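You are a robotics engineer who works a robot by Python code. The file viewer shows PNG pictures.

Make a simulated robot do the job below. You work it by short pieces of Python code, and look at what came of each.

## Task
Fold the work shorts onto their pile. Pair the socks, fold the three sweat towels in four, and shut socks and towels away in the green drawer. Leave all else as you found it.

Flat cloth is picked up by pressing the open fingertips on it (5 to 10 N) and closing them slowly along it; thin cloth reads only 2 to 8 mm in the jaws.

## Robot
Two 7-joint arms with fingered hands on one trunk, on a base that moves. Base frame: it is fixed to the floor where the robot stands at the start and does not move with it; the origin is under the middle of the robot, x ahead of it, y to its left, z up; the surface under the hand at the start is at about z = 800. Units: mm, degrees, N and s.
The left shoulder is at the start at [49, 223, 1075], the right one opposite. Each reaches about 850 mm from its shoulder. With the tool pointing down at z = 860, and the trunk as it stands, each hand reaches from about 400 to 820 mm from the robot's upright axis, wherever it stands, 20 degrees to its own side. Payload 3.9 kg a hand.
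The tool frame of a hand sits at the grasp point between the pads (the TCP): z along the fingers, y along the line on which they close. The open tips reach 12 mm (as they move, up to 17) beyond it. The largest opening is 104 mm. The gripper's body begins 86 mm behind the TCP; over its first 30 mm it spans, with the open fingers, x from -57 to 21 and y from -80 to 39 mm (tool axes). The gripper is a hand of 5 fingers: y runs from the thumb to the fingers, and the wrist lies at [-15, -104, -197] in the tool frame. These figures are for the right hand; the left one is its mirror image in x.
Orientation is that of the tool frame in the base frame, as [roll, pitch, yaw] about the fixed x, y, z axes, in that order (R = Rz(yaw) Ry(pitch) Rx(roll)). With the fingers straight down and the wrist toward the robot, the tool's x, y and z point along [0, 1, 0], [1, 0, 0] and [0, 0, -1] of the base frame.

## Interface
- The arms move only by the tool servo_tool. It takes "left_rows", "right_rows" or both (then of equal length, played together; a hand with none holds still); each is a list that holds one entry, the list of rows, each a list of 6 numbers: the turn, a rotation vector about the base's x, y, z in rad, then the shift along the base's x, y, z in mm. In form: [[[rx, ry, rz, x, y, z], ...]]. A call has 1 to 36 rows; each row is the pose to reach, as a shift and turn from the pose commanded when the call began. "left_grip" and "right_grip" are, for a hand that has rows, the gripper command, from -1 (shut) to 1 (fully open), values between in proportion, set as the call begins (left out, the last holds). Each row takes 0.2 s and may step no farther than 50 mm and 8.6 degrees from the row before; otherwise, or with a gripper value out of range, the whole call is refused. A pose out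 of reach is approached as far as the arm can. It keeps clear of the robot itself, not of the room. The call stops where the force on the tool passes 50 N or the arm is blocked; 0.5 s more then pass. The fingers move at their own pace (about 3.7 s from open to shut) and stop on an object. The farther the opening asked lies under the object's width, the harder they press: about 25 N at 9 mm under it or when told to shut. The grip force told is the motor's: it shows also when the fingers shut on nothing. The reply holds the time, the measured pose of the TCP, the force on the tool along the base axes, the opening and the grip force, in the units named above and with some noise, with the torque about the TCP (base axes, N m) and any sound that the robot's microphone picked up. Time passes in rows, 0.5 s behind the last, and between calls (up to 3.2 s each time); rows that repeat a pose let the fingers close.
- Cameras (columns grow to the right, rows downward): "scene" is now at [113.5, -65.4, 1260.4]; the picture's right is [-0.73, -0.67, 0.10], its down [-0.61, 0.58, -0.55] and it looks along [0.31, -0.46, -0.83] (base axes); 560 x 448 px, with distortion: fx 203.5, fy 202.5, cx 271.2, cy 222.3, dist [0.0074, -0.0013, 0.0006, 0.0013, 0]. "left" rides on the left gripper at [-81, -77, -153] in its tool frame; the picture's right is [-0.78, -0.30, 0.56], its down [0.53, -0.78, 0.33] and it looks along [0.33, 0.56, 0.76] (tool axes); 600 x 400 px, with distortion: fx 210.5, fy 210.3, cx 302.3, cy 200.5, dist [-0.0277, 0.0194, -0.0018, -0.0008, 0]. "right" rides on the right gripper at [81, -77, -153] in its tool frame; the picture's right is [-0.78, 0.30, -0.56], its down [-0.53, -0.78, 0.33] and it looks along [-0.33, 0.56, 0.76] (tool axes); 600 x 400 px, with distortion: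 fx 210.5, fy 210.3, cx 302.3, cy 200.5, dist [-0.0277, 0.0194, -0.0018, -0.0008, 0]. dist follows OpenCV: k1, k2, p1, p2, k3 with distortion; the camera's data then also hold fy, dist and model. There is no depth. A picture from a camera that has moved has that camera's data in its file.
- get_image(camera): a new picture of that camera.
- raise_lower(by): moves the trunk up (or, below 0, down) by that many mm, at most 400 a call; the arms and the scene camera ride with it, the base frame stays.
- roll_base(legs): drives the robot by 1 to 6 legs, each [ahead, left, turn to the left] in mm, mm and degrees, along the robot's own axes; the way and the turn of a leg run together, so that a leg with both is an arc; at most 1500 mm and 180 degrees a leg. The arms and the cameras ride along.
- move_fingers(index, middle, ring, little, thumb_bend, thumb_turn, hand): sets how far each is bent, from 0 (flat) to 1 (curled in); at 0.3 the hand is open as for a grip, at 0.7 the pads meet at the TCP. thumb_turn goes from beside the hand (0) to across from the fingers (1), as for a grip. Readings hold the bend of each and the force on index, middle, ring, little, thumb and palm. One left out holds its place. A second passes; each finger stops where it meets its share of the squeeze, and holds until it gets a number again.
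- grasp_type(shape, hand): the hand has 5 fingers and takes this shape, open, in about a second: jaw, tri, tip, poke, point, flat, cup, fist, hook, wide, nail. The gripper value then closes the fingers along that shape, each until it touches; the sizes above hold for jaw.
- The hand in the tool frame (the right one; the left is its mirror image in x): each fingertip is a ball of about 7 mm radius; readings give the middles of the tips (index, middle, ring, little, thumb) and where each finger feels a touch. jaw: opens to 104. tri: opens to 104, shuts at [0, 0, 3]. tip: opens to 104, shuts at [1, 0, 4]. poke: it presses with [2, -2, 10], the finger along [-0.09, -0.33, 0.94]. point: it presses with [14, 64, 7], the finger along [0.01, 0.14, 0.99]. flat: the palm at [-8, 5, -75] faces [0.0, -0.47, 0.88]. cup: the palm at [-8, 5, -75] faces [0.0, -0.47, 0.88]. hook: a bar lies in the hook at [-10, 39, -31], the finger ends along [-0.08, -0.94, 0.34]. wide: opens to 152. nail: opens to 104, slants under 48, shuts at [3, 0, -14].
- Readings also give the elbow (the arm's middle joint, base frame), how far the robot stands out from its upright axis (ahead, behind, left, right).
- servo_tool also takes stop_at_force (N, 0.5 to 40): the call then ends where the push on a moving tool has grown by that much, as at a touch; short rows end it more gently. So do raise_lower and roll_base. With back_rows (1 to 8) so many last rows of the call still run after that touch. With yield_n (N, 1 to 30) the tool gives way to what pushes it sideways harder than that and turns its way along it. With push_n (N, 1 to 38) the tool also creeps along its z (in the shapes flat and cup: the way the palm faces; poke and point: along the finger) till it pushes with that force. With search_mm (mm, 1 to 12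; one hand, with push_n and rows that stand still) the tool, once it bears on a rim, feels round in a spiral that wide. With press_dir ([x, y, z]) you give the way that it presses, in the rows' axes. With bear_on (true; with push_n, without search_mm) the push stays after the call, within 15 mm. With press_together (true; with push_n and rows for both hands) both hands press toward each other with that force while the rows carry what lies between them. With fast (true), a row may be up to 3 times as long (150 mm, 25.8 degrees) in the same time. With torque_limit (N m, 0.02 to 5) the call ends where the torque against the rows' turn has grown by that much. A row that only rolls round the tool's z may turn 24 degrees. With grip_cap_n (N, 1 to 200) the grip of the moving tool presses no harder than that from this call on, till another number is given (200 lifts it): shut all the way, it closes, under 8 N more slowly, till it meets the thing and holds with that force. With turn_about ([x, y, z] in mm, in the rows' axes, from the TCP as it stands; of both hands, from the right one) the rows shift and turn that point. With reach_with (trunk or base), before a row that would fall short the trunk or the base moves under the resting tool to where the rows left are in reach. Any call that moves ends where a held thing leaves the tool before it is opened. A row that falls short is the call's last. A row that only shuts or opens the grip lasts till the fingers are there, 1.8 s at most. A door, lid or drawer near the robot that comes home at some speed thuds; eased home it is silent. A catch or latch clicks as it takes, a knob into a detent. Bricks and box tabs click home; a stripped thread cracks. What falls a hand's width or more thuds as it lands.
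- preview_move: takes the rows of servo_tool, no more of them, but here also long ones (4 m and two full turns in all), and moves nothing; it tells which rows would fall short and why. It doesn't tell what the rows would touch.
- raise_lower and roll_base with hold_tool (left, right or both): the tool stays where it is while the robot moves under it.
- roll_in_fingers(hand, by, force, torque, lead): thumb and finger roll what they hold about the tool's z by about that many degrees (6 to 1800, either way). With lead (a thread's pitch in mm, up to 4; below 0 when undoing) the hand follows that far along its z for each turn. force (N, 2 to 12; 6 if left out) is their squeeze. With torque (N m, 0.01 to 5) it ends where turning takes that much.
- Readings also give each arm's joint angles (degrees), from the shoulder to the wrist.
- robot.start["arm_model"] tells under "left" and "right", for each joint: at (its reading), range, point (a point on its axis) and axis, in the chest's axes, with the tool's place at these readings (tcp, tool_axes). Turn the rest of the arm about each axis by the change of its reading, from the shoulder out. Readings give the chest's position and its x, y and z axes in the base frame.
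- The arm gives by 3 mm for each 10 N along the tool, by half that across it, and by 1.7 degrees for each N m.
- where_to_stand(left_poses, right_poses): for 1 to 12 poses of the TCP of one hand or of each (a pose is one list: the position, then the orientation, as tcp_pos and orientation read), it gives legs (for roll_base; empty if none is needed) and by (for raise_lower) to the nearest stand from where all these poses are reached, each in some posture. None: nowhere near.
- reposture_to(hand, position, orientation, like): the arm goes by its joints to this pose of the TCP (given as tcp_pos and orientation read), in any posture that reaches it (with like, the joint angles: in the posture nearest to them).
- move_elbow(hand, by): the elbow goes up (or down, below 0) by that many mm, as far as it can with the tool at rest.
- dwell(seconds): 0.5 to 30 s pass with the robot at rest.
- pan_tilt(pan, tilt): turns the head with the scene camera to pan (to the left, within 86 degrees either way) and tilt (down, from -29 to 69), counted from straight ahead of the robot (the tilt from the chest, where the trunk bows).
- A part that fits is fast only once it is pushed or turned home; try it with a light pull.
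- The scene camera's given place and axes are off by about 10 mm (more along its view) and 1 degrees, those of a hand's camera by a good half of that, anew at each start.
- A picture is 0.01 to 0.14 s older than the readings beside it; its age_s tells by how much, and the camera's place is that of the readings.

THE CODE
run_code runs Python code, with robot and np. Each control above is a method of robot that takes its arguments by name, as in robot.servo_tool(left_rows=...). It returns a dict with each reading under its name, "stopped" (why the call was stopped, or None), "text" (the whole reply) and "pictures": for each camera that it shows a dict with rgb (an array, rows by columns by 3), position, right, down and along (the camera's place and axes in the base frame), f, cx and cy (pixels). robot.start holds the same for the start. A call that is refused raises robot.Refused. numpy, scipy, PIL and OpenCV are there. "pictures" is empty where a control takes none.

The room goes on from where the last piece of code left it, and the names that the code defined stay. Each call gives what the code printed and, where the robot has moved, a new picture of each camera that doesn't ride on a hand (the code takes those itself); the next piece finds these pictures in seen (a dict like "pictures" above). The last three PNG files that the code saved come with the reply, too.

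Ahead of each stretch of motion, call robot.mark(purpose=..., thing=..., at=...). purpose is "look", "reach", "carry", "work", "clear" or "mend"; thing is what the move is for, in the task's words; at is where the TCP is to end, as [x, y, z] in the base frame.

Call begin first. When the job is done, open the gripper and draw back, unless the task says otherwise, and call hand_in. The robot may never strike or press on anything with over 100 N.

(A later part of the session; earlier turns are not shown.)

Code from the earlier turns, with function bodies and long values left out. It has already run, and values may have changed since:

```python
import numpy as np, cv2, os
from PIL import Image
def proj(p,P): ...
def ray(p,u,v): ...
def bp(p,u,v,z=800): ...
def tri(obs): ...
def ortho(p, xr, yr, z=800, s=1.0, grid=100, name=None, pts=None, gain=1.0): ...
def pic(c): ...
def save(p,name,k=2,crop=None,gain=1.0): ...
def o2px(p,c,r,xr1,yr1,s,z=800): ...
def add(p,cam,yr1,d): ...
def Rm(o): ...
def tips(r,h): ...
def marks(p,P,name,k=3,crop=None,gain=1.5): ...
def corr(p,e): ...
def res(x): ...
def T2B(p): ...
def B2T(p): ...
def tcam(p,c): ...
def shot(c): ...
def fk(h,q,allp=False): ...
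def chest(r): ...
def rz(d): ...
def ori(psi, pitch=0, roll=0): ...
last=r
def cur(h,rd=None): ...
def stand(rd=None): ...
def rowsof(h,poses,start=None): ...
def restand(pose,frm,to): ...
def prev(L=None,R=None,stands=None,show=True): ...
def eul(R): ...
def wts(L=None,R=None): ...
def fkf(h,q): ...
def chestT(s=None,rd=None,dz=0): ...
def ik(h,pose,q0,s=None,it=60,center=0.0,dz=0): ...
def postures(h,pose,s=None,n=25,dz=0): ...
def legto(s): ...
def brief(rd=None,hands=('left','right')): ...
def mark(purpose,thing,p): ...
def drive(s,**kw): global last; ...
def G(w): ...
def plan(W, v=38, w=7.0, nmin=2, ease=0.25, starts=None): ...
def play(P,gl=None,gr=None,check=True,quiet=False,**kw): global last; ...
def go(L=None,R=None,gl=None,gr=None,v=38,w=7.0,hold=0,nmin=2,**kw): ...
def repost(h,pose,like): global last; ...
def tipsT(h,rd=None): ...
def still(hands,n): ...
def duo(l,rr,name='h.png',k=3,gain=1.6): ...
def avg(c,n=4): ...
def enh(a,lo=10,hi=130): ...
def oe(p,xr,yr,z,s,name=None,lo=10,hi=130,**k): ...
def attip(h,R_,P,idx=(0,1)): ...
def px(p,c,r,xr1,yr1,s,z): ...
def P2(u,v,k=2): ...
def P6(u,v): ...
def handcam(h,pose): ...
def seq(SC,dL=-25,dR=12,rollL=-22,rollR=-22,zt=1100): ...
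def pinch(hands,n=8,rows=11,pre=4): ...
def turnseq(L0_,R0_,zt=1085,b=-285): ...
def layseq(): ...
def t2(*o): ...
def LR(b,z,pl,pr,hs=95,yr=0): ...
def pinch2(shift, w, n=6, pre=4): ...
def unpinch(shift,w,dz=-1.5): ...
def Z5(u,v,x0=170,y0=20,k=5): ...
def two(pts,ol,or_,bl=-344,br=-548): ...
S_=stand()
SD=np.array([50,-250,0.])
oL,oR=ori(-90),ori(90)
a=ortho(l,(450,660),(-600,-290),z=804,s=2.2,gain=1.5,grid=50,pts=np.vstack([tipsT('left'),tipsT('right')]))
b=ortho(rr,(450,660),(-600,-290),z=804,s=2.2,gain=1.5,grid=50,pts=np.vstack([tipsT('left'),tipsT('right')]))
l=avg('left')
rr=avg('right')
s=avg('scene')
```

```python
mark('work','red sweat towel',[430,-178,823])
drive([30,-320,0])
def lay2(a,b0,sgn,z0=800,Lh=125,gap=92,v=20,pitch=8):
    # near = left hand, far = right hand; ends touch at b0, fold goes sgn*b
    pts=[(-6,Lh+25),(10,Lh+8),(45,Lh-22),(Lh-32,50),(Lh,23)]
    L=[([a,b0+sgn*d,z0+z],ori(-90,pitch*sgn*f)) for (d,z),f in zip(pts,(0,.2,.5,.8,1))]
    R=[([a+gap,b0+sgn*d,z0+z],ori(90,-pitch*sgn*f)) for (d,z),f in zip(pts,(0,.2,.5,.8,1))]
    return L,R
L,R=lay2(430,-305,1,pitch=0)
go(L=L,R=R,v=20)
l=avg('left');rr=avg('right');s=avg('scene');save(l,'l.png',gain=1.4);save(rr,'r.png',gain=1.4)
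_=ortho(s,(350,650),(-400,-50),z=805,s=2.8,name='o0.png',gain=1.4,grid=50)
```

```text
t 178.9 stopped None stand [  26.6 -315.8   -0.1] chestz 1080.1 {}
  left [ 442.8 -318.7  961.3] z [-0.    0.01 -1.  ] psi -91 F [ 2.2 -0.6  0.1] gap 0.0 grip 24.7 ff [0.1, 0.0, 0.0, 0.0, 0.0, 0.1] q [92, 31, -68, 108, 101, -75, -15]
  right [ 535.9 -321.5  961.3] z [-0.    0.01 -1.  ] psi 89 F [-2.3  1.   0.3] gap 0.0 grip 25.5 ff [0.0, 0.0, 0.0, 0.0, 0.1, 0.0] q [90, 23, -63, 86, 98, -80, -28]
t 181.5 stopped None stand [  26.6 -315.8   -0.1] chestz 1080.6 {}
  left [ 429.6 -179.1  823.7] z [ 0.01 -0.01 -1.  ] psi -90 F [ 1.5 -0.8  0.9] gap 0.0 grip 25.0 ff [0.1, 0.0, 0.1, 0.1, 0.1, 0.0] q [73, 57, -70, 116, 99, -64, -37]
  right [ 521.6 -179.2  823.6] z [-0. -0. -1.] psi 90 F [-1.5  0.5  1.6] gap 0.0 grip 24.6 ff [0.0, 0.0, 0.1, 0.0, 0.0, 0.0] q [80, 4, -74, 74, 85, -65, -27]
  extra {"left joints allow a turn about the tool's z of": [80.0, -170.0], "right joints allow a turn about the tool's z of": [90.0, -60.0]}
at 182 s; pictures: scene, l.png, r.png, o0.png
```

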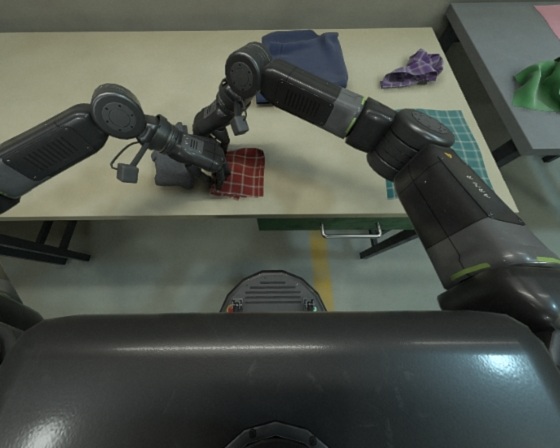

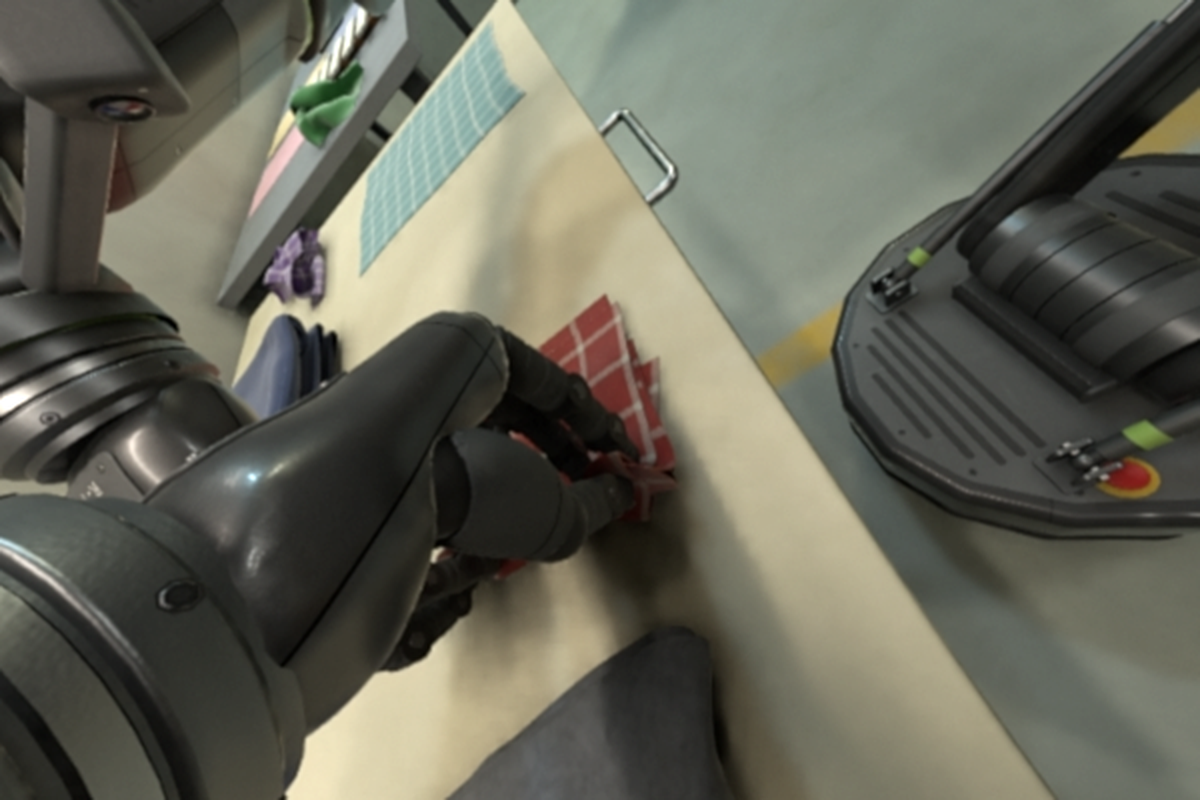

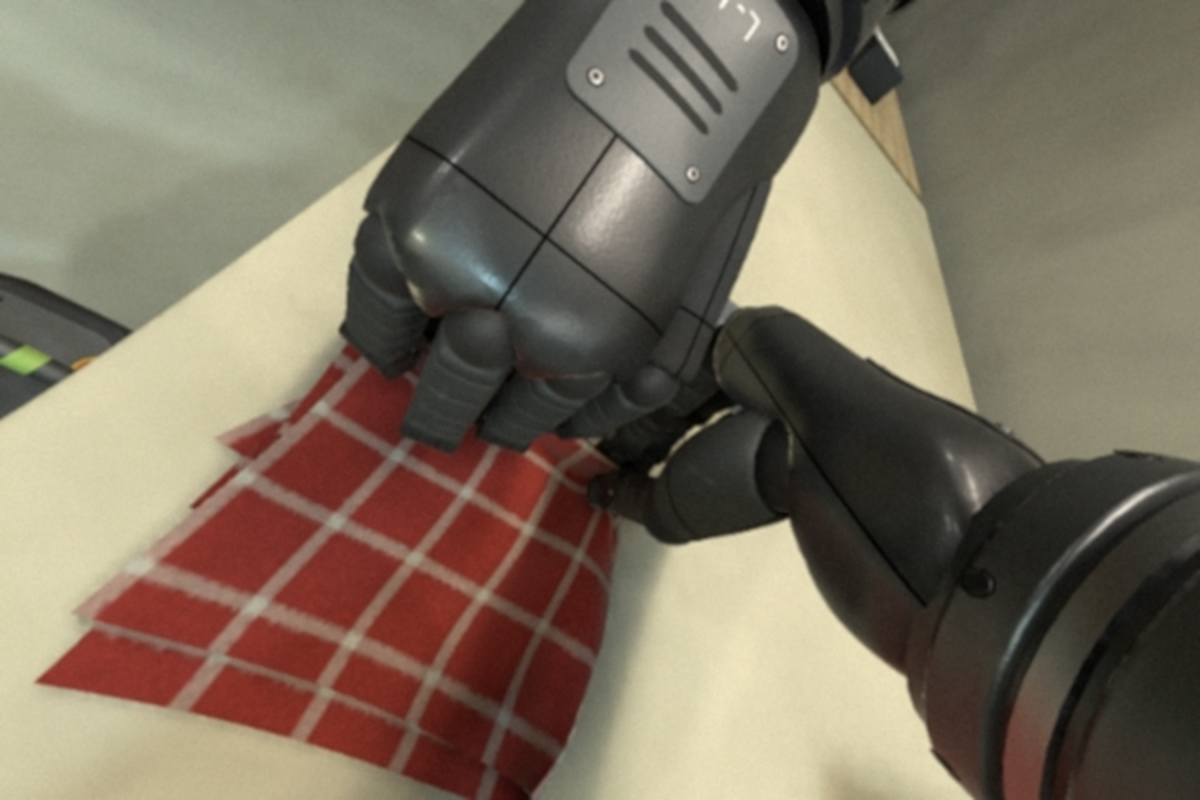

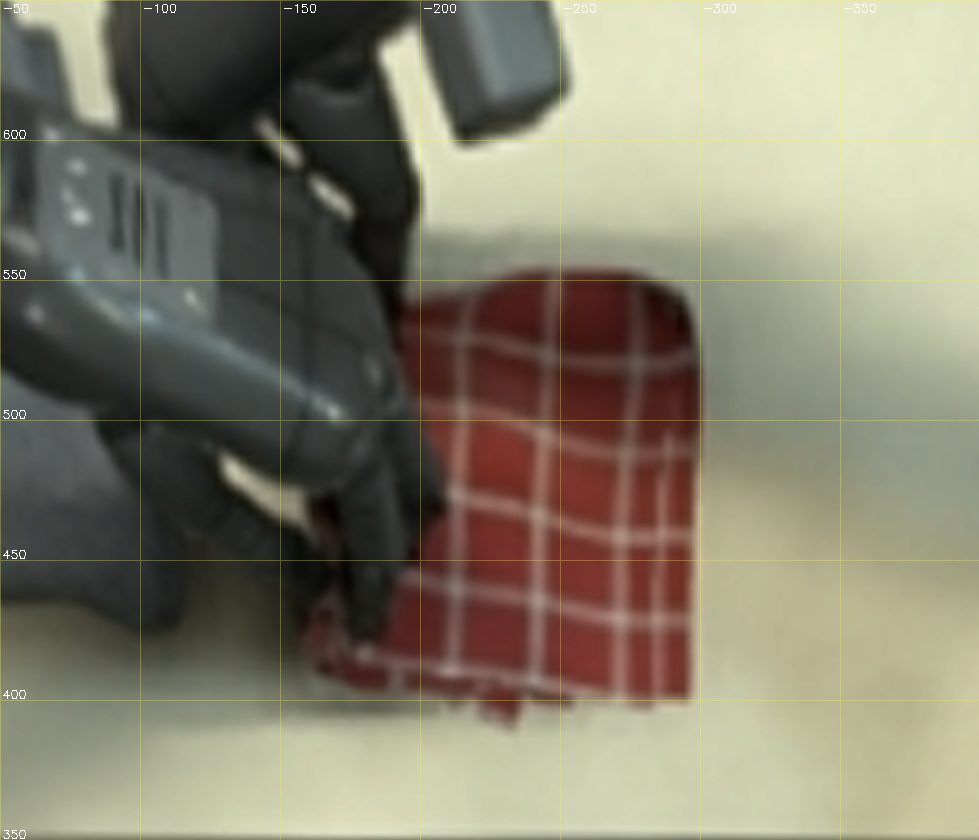

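```python
Image.fromarray(np.hstack([enh(l['rgb'][135:300,240:360],5,130),enh(s['rgb'][120:220,195:280],5,130)[np.linspace(0,99,165).astype(int)][:,np.linspace(0,84,140).astype(int)]])).resize((1430,907),Image.LANCZOS).save('h.png')
_=oe(rr,(370,600),(-330,-140),806,4,'o0.png',lo=5,hi=170,grid=25)
```

```text
at 182 s; pictures: h.png, o0.png
```

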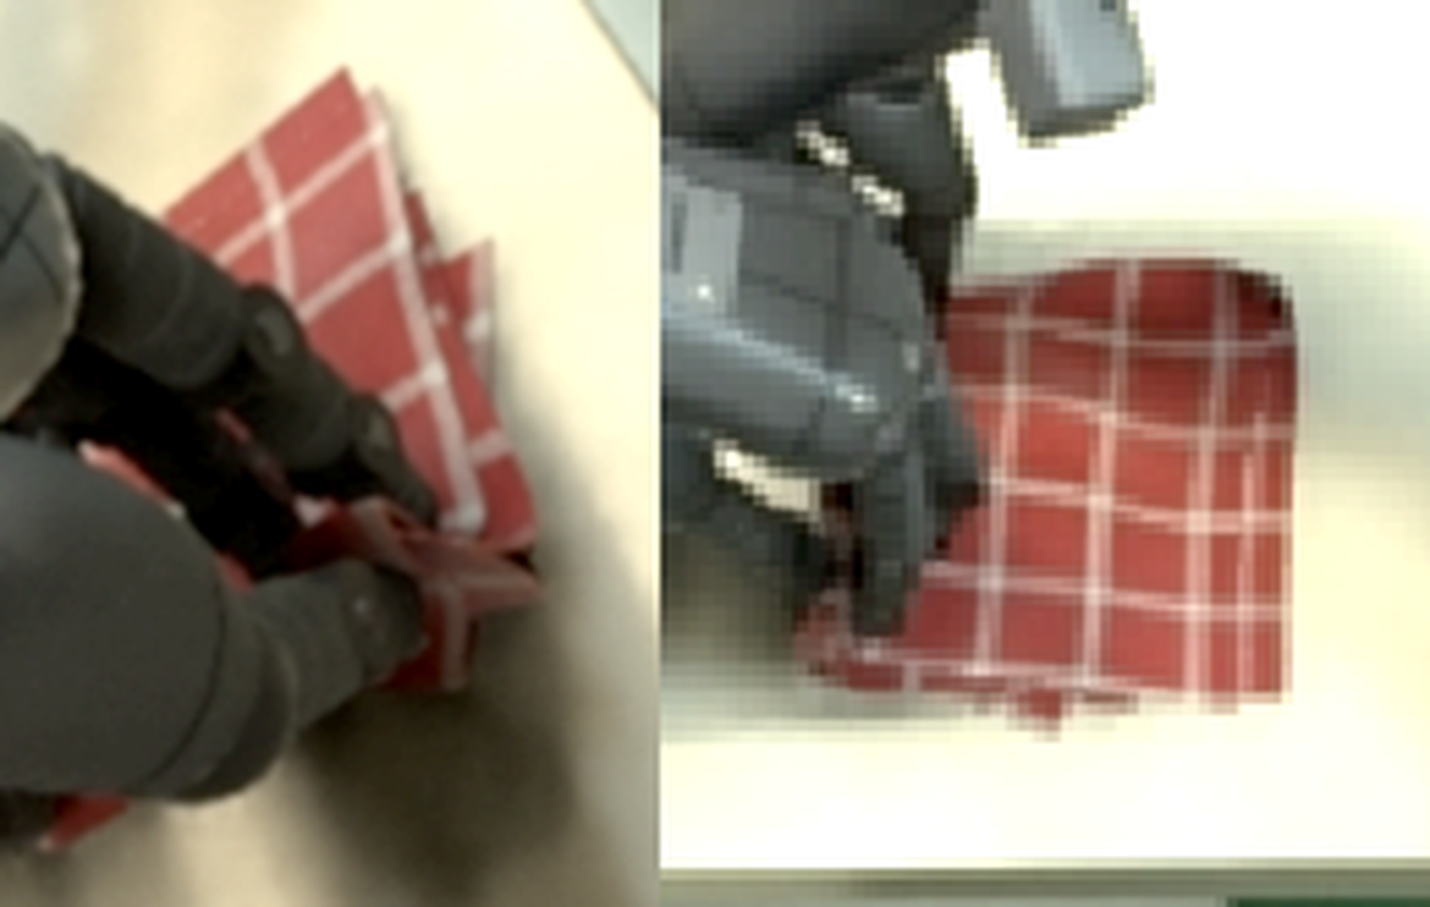

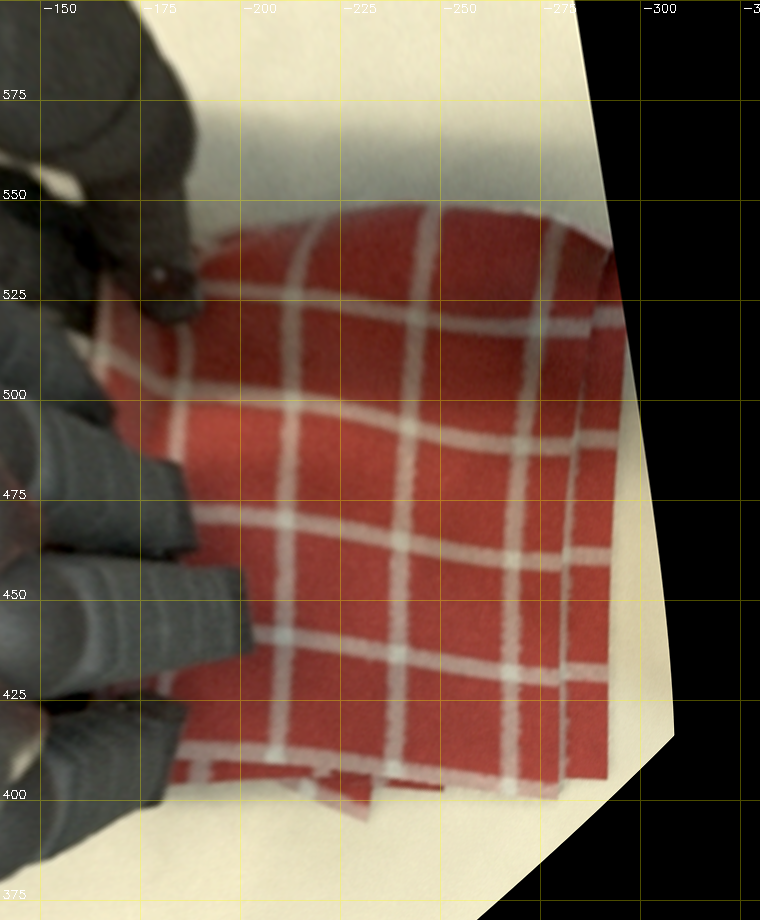

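```python
mark('mend','red sweat towel',[430,-385,960])
go(L=[([430,-215,890],oL),([430,-290,955],oL),([430,-385,962],oL)],R=[([522,-215,890],oR),([522,-290,955],oR),([522,-385,962],oR)],v=28)
l=avg('left');rr=avg('right');s=avg('scene');save(l,'l.png',k=5,crop=(230,170,450,350),gain=1.6);save(rr,'r.png',k=5,crop=(130,150,350,330),gain=1.6);save(s,'s.png',k=6,crop=(220,90,400,240),gain=1.5)
```

```text
t 184.6 stopped None stand [  26.6 -315.8   -0.1] chestz 1080.2 {}
  left [ 430.6 -386.7  961.4] z [-0.01  0.01 -1.  ] psi -90 F [0.4 0.1 0.1] gap 0.0 grip 25.2 ff [0.1, 0.0, 0.1, 0.1, 0.0, 0.1] q [95, 21, -71, 105, 96, -72, -6]
  right [ 521.9 -386.5  961.3] z [ 0.  0. -1.] psi 90 F [-1.   0.3  0.3] gap 0.0 grip 25.1 ff [0.1, 0.0, 0.0, 0.0, 0.0, 0.0] q [88, 33, -60, 92, 102, -83, -32]
  extra {"left joints allow a turn about the tool's z of": [70.0, -180.0], "right joints allow a turn about the tool's z of": [90.0, -130.0]}
at 185 s; pictures: scene, l.png, r.png, s.png
```

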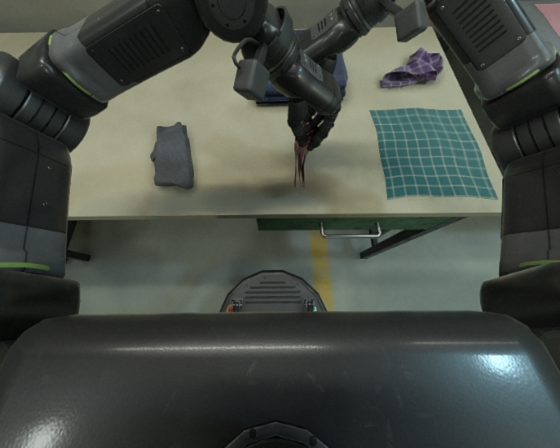

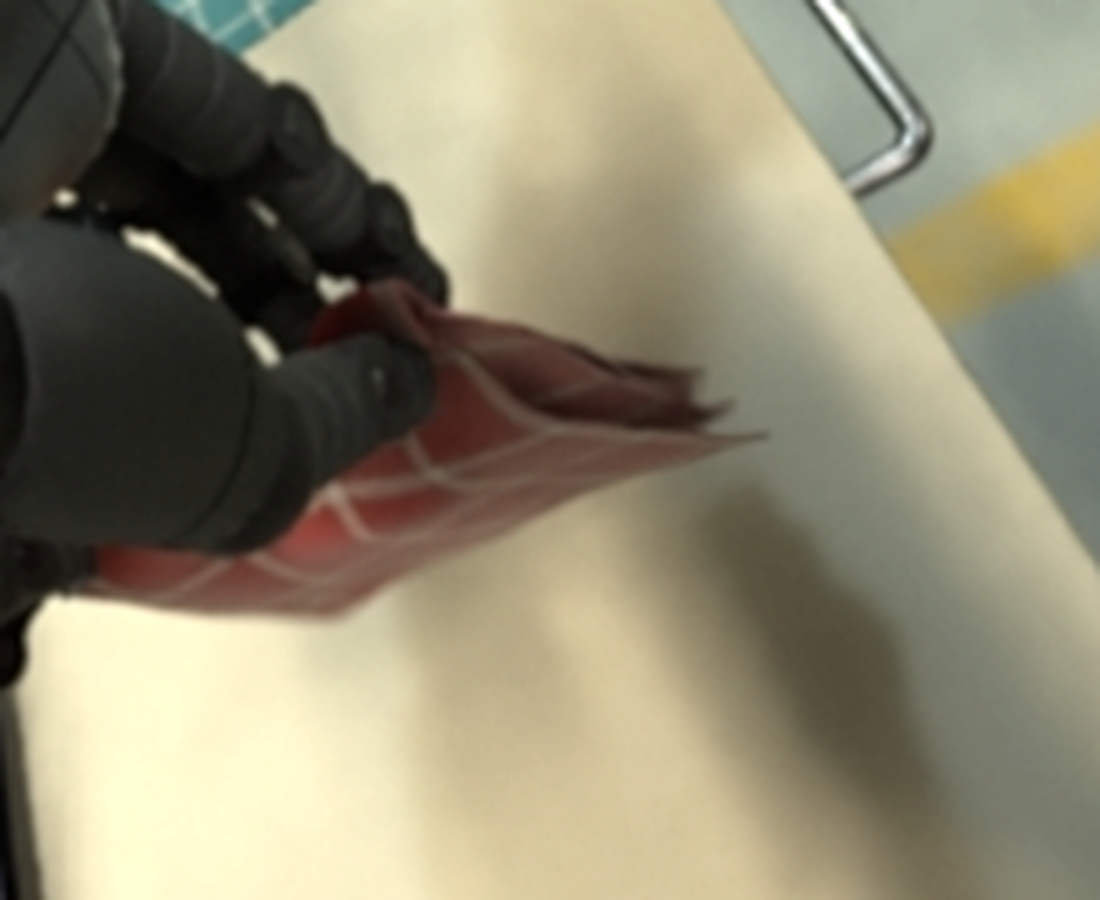

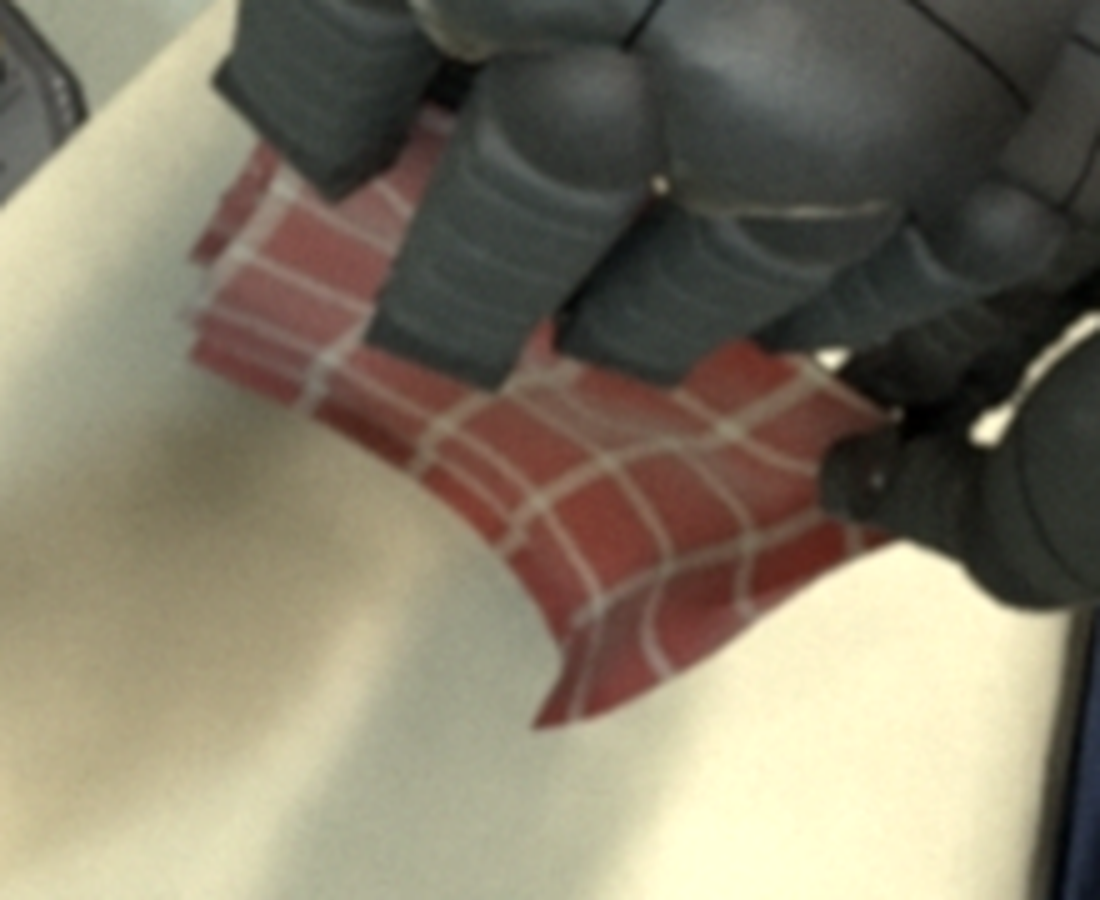

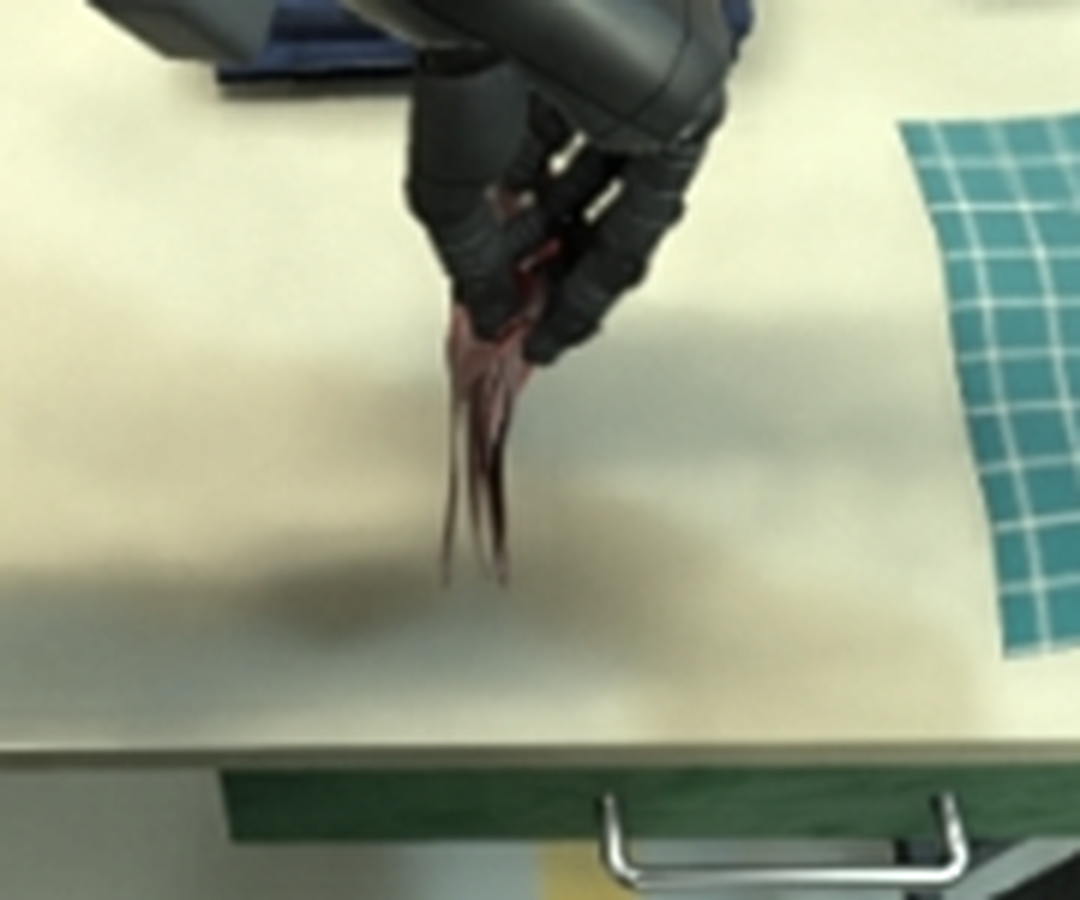

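```python
print(t2((s,*Z5(445,588,220,90,6)),(l,*Z5(768,435,230,170))),t2((s,*Z5(503,585,220,90,6)),(l,*Z5(700,372,230,170)),(rr,*Z5(190,355,130,150))))
pts=[(-385,935),(-365,918),(-325,910),(-270,897),(-225,872)]
mark('work','red sweat towel',[430,-178,823])
go(L=[([430,b,z],oL) for b,z in pts],R=[([521,b,z],oR) for b,z in pts],v=18)
l=avg('left');rr=avg('right');s=avg('scene');save(l,'l.png',k=5,crop=(230,130,450,330),gain=1.6);save(rr,'r.png',k=2,gain=1.6);save(s,'s.png',k=6,crop=(190,90,370,240),gain=1.5)
```

```text
([400.0, -372.0, 844.0], [1.7, 1.7]) ([411.0, -397.0, 828.0], [2.5, 1.2, 2.1])
t 188.7 stopped None stand [  26.6 -315.8   -0.1] chestz 1080.6 {}
  left [ 429.7 -224.1  871.6] z [-0. -0. -1.] psi -90 F [1.  0.  0.1] gap 0.0 grip 24.8 ff [0.1, 0.0, 0.0, 0.1, 0.0, 0.1] q [80, 50, -69, 117, 99, -68, -27]
  right [ 521.5 -224.7  872.9] z [ 0. -0. -1.] psi 90 F [-1.5  0.5  0.4] gap 0.0 grip 25.2 ff [0.0, 0.1, 0.1, 0.0, 0.1, 0.1] q [83, 11, -69, 82, 88, -71, -25]
  extra {"left joints allow a turn about the tool's z of": [80.0, -200.0], "right joints allow a turn about the tool's z of": [90.0, -80.0]}
at 189 s; pictures: scene, l.png, r.png, s.png
```

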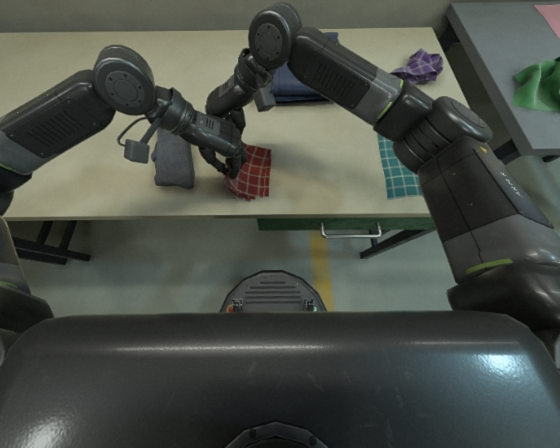

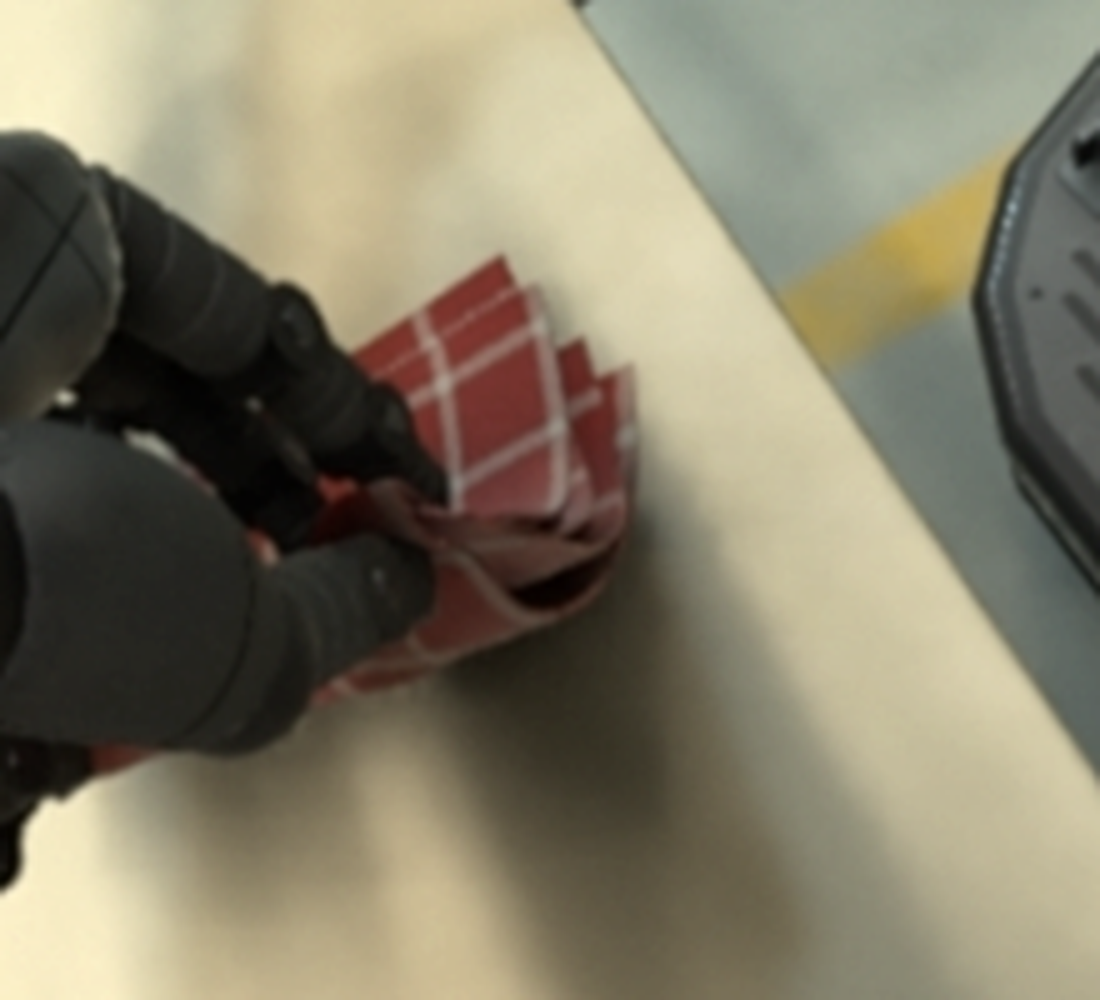

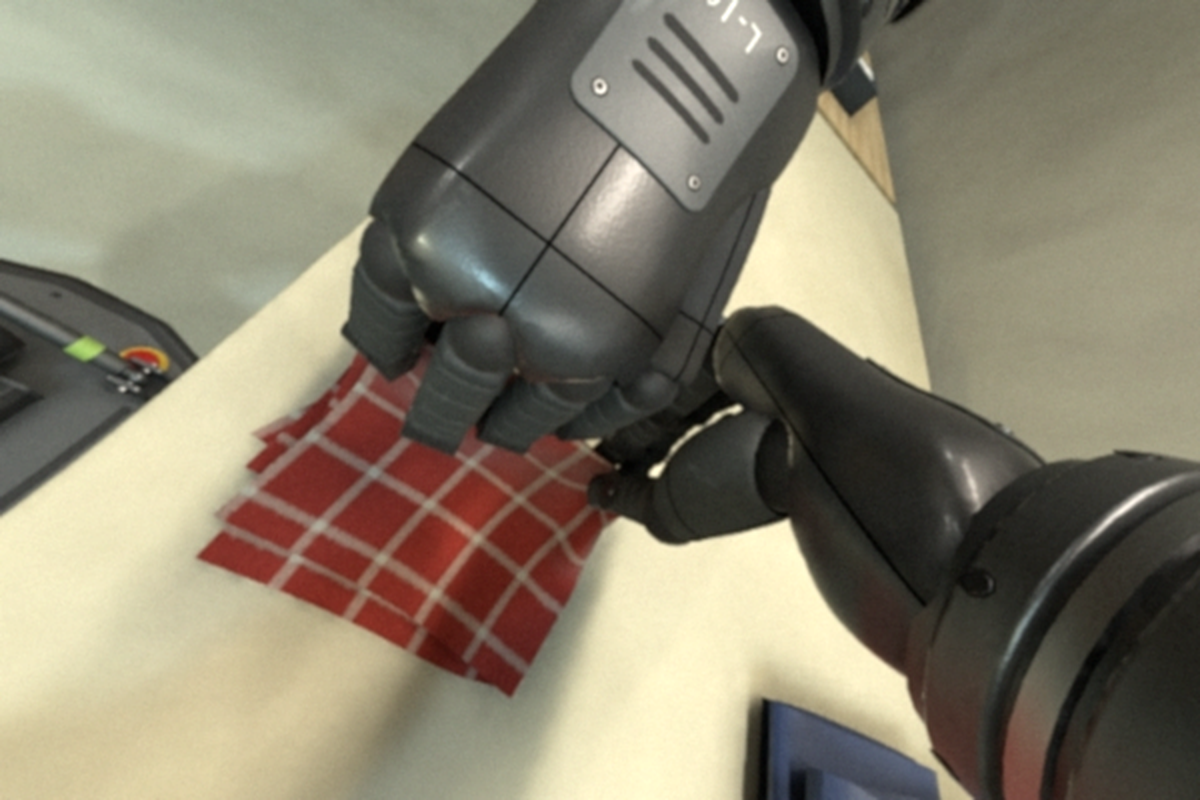

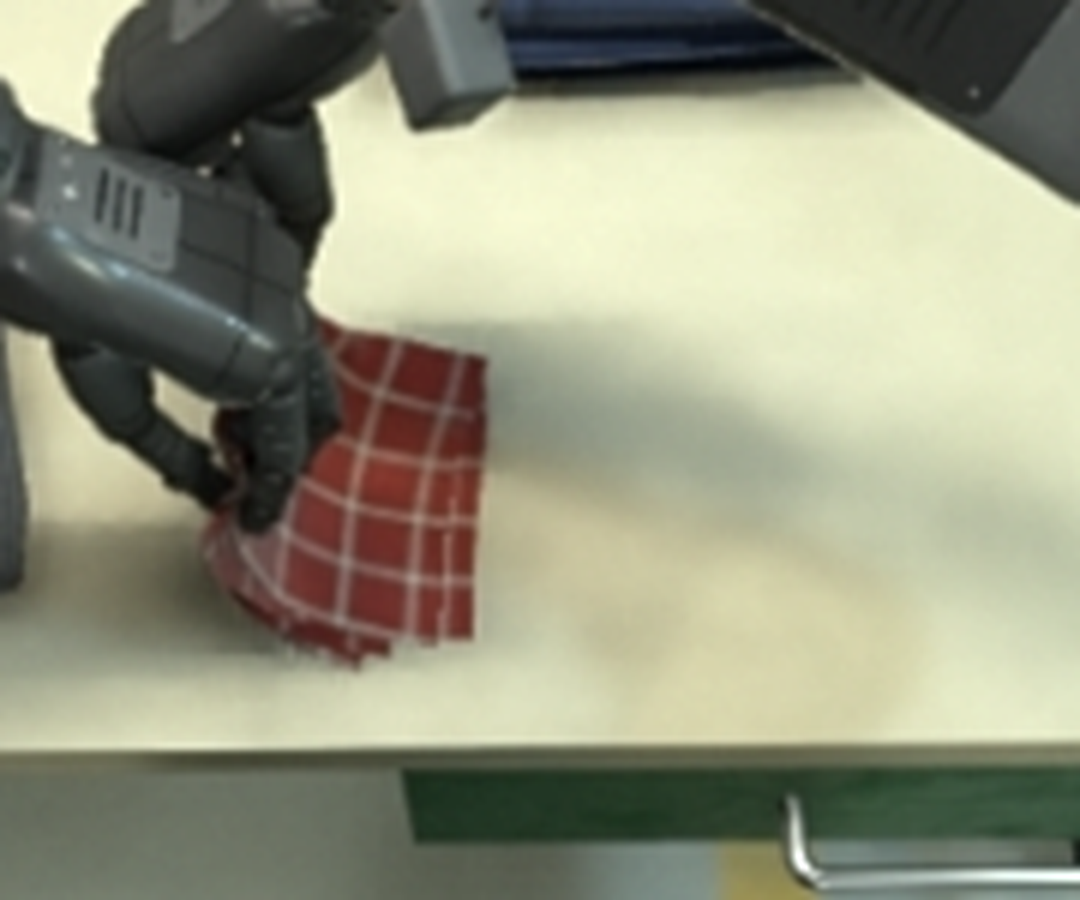

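```python
def LR2(a,b,z,lean,gap=91):
    # lean>0: fingers point toward +b
    return ([a,b,z],ori(-90,-lean)),([a+gap,b,z],ori(90,lean))
def go2(pts,a,gap=91,**k):
    W=[LR2(a,b,z,ln,gap) for b,z,ln in pts];return go(L=[w[0] for w in W],R=[w[1] for w in W],**k)
mark('mend','red sweat towel',[430,-320,825])
go2([(-190,925,0),(-150,952,8),(-150,935,16),(-175,915,22),(-215,906,25),(-262,890,25),(-295,862,25)],430,v=20)
l=avg('left');rr=avg('right');s=avg('scene');save(l,'l.png',k=2,gain=1.6);save(rr,'r.png',k=2,gain=1.6);save(s,'s.png',k=6,crop=(190,90,370,240),gain=1.5)
```

```text
t 193.9 stopped None stand [  26.6 -315.8   -0.1] chestz 1080.6 {}
  left [ 429.4 -295.3  861.8] z [-0.    0.43 -0.9 ] psi -90 F [1.1 0.4 0.2] gap 0.0 grip 25.0 ff [0.0, 0.0, 0.0, 0.0, 0.0, 0.0] q [92, 23, -81, 107, 88, -86, -6]
  right [ 521.2 -294.6  862.1] z [-0.    0.42 -0.91] psi 90 F [-0.7  0.4  0.1] gap 0.0 grip 24.4 ff [0.0, 0.1, 0.1, 0.1, 0.0, 0.0] q [64, 28, -54, 92, 101, -60, -46]
  extra {"left joints allow a turn about the tool's z of": [80.0, -170.0], "right joints allow a turn about the tool's z of": [90.0, -140.0]}
at 194 s; pictures: scene, l.png, r.png, s.png
```

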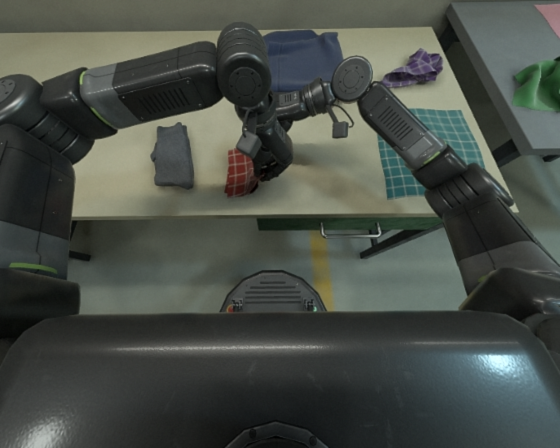

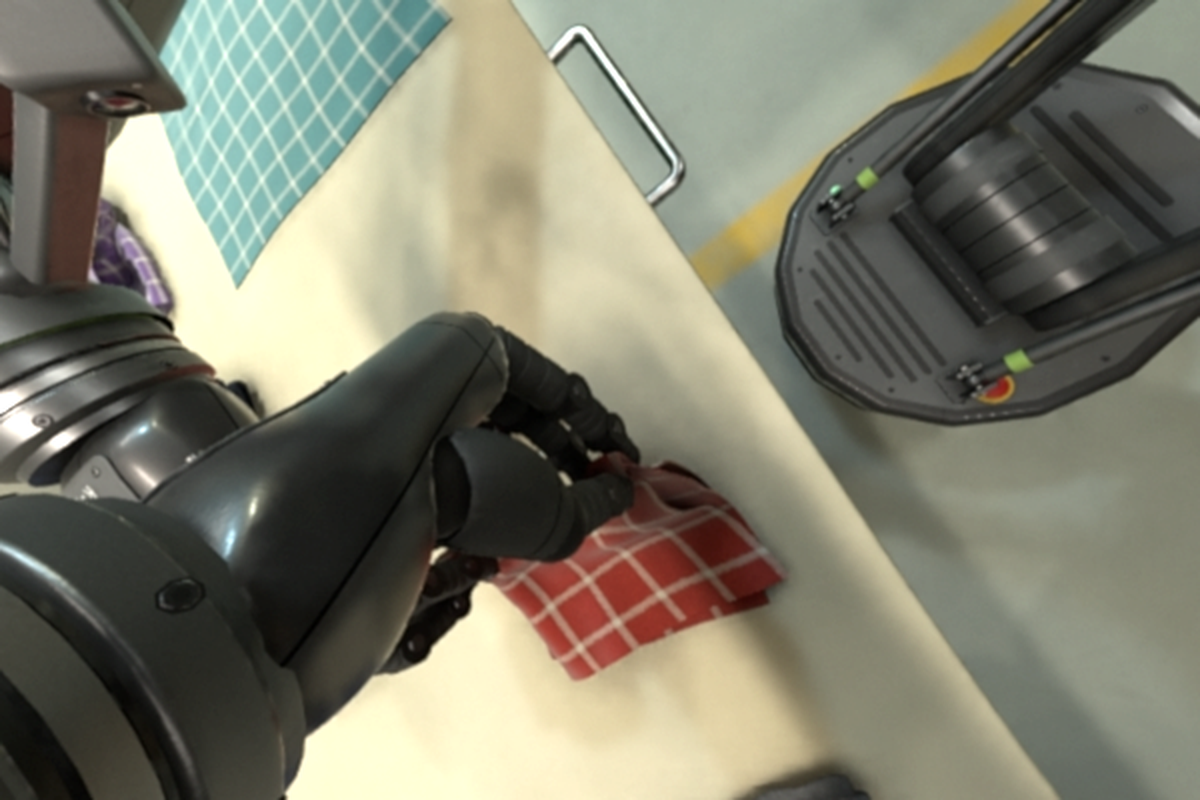

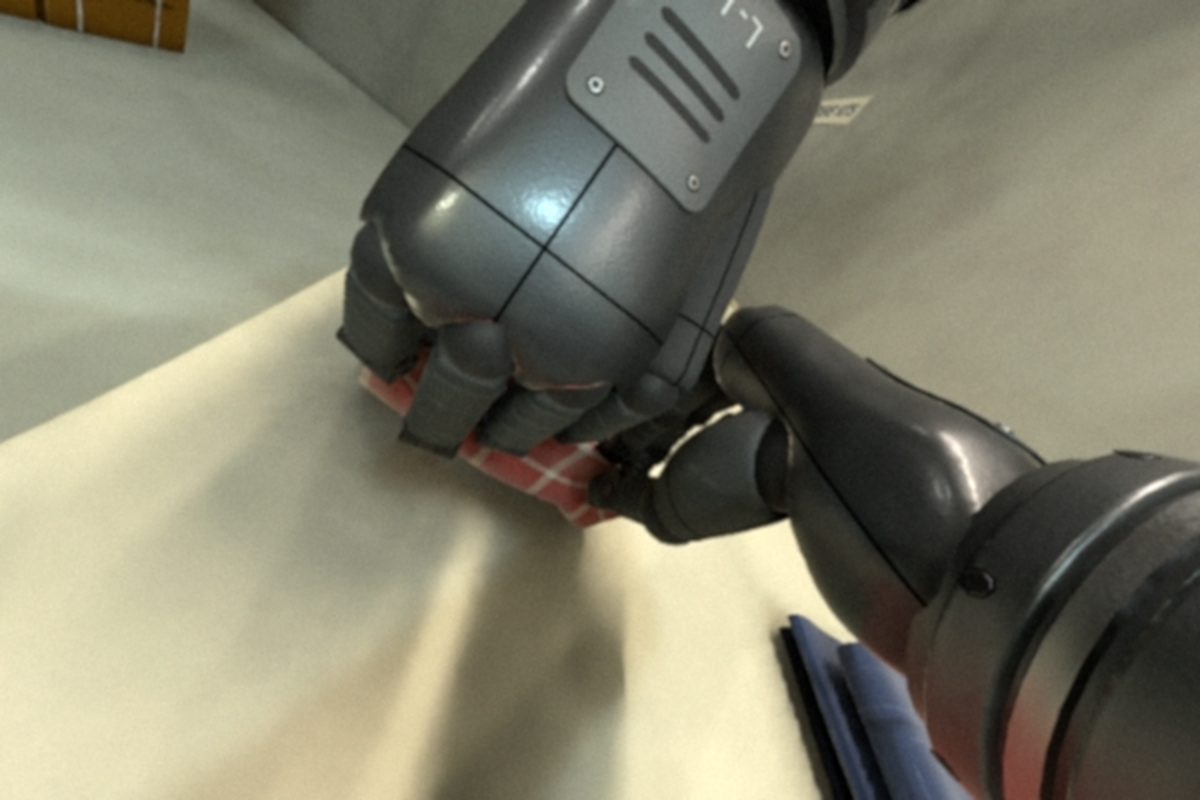

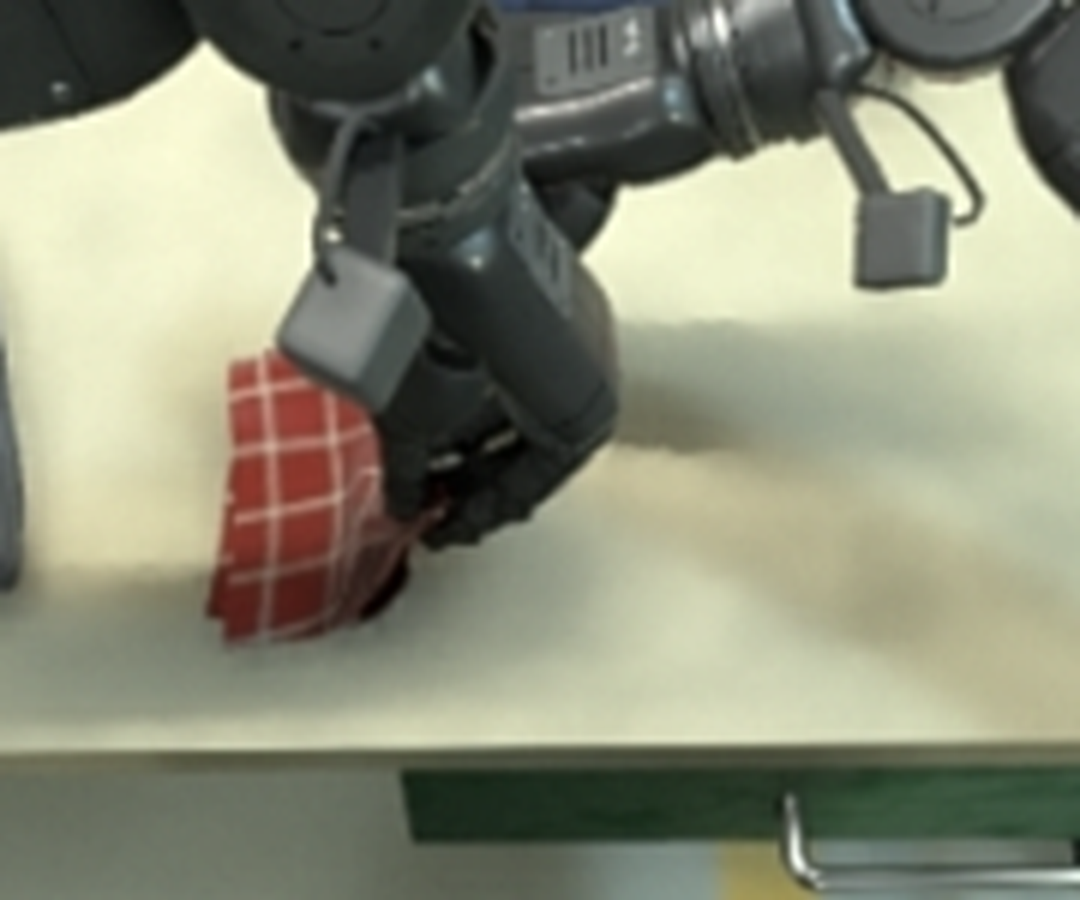

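```python
go2([(-315,840,24),(-324,826,18)],430,v=16,quiet=True)
mark('clear','red sweat towel',[440,-340,880])
unpinch({'left':15,'right':-15},36,dz=0)
go(L=[([430,-356,829],ori(-90,-14)),([435,-360,870],ori(-85,-8)),([470,-250,900],ori(-50))],R=[([521,-356,829],ori(90,14)),([524,-365,870],ori(85,8)),([520,-470,900],ori(50))],v=30,w=8)
l=avg('left');rr=avg('right');s=avg('scene');save(l,'l.png',k=2,gain=1.6);save(rr,'r.png',k=2,gain=1.6)
_=ortho(s,(350,650),(-450,-100),z=806,s=2.8,name='o0.png',gain=1.4,grid=50)
```

```text
t 197.1 stopped None stand [  26.6 -315.8   -0.1] chestz 1080.6 {}
  left [ 430.3 -338.5  826.6] z [ 0.    0.31 -0.95] psi -90 F [0.2 0.5 0.4] gap 36.5 grip 0.1 ff [0.0, 0.0, 0.0, 0.0, 0.0, 0.1] q [86, 20, -81, 105, 82, -78, -6]
  right [ 521.2 -339.7  825.6] z [ 0.    0.31 -0.95] psi 90 F [-0.1  0.4  0.3] gap 36.2 grip 0.0 ff [0.1, 0.0, 0.0, 0.0, 0.0, 0.1] q [62, 32, -55, 92, 99, -64, -48]
  extra {"left joints allow a turn about the tool's z of": [80.0, -170.0], "right joints allow a turn about the tool's z of": [100.0, -140.0]}
t 199.4 stopped None stand [  26.6 -315.8   -0.1] chestz 1080.7 {}
  left [ 469.9 -249.7  900.2] z [-0.  0. -1.] psi -50 F [-0.  -0.3  0.1] gap 36.5 grip 0.0 ff [0.0, 0.0, 0.1, 0.1, 0.0, 0.0] q [84, 45, -70, 122, 71, -71, 26]
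  right [ 519.2 -469.5  900.3] z [-0.  0. -1.] psi 50 F [0.1 0.1 0.3] gap 36.2 grip 0.1 ff [0.1, 0.0, 0.1, 0.0, 0.0, 0.1] q [75, 51, -57, 112, 78, -72, 6]
  extra {"left joints allow a turn about the tool's z of": [190.0, -140.0], "right joints allow a turn about the tool's z of": [160.0, -170.0]}
at 199 s; pictures: scene, l.png, r.png, o0.png
```

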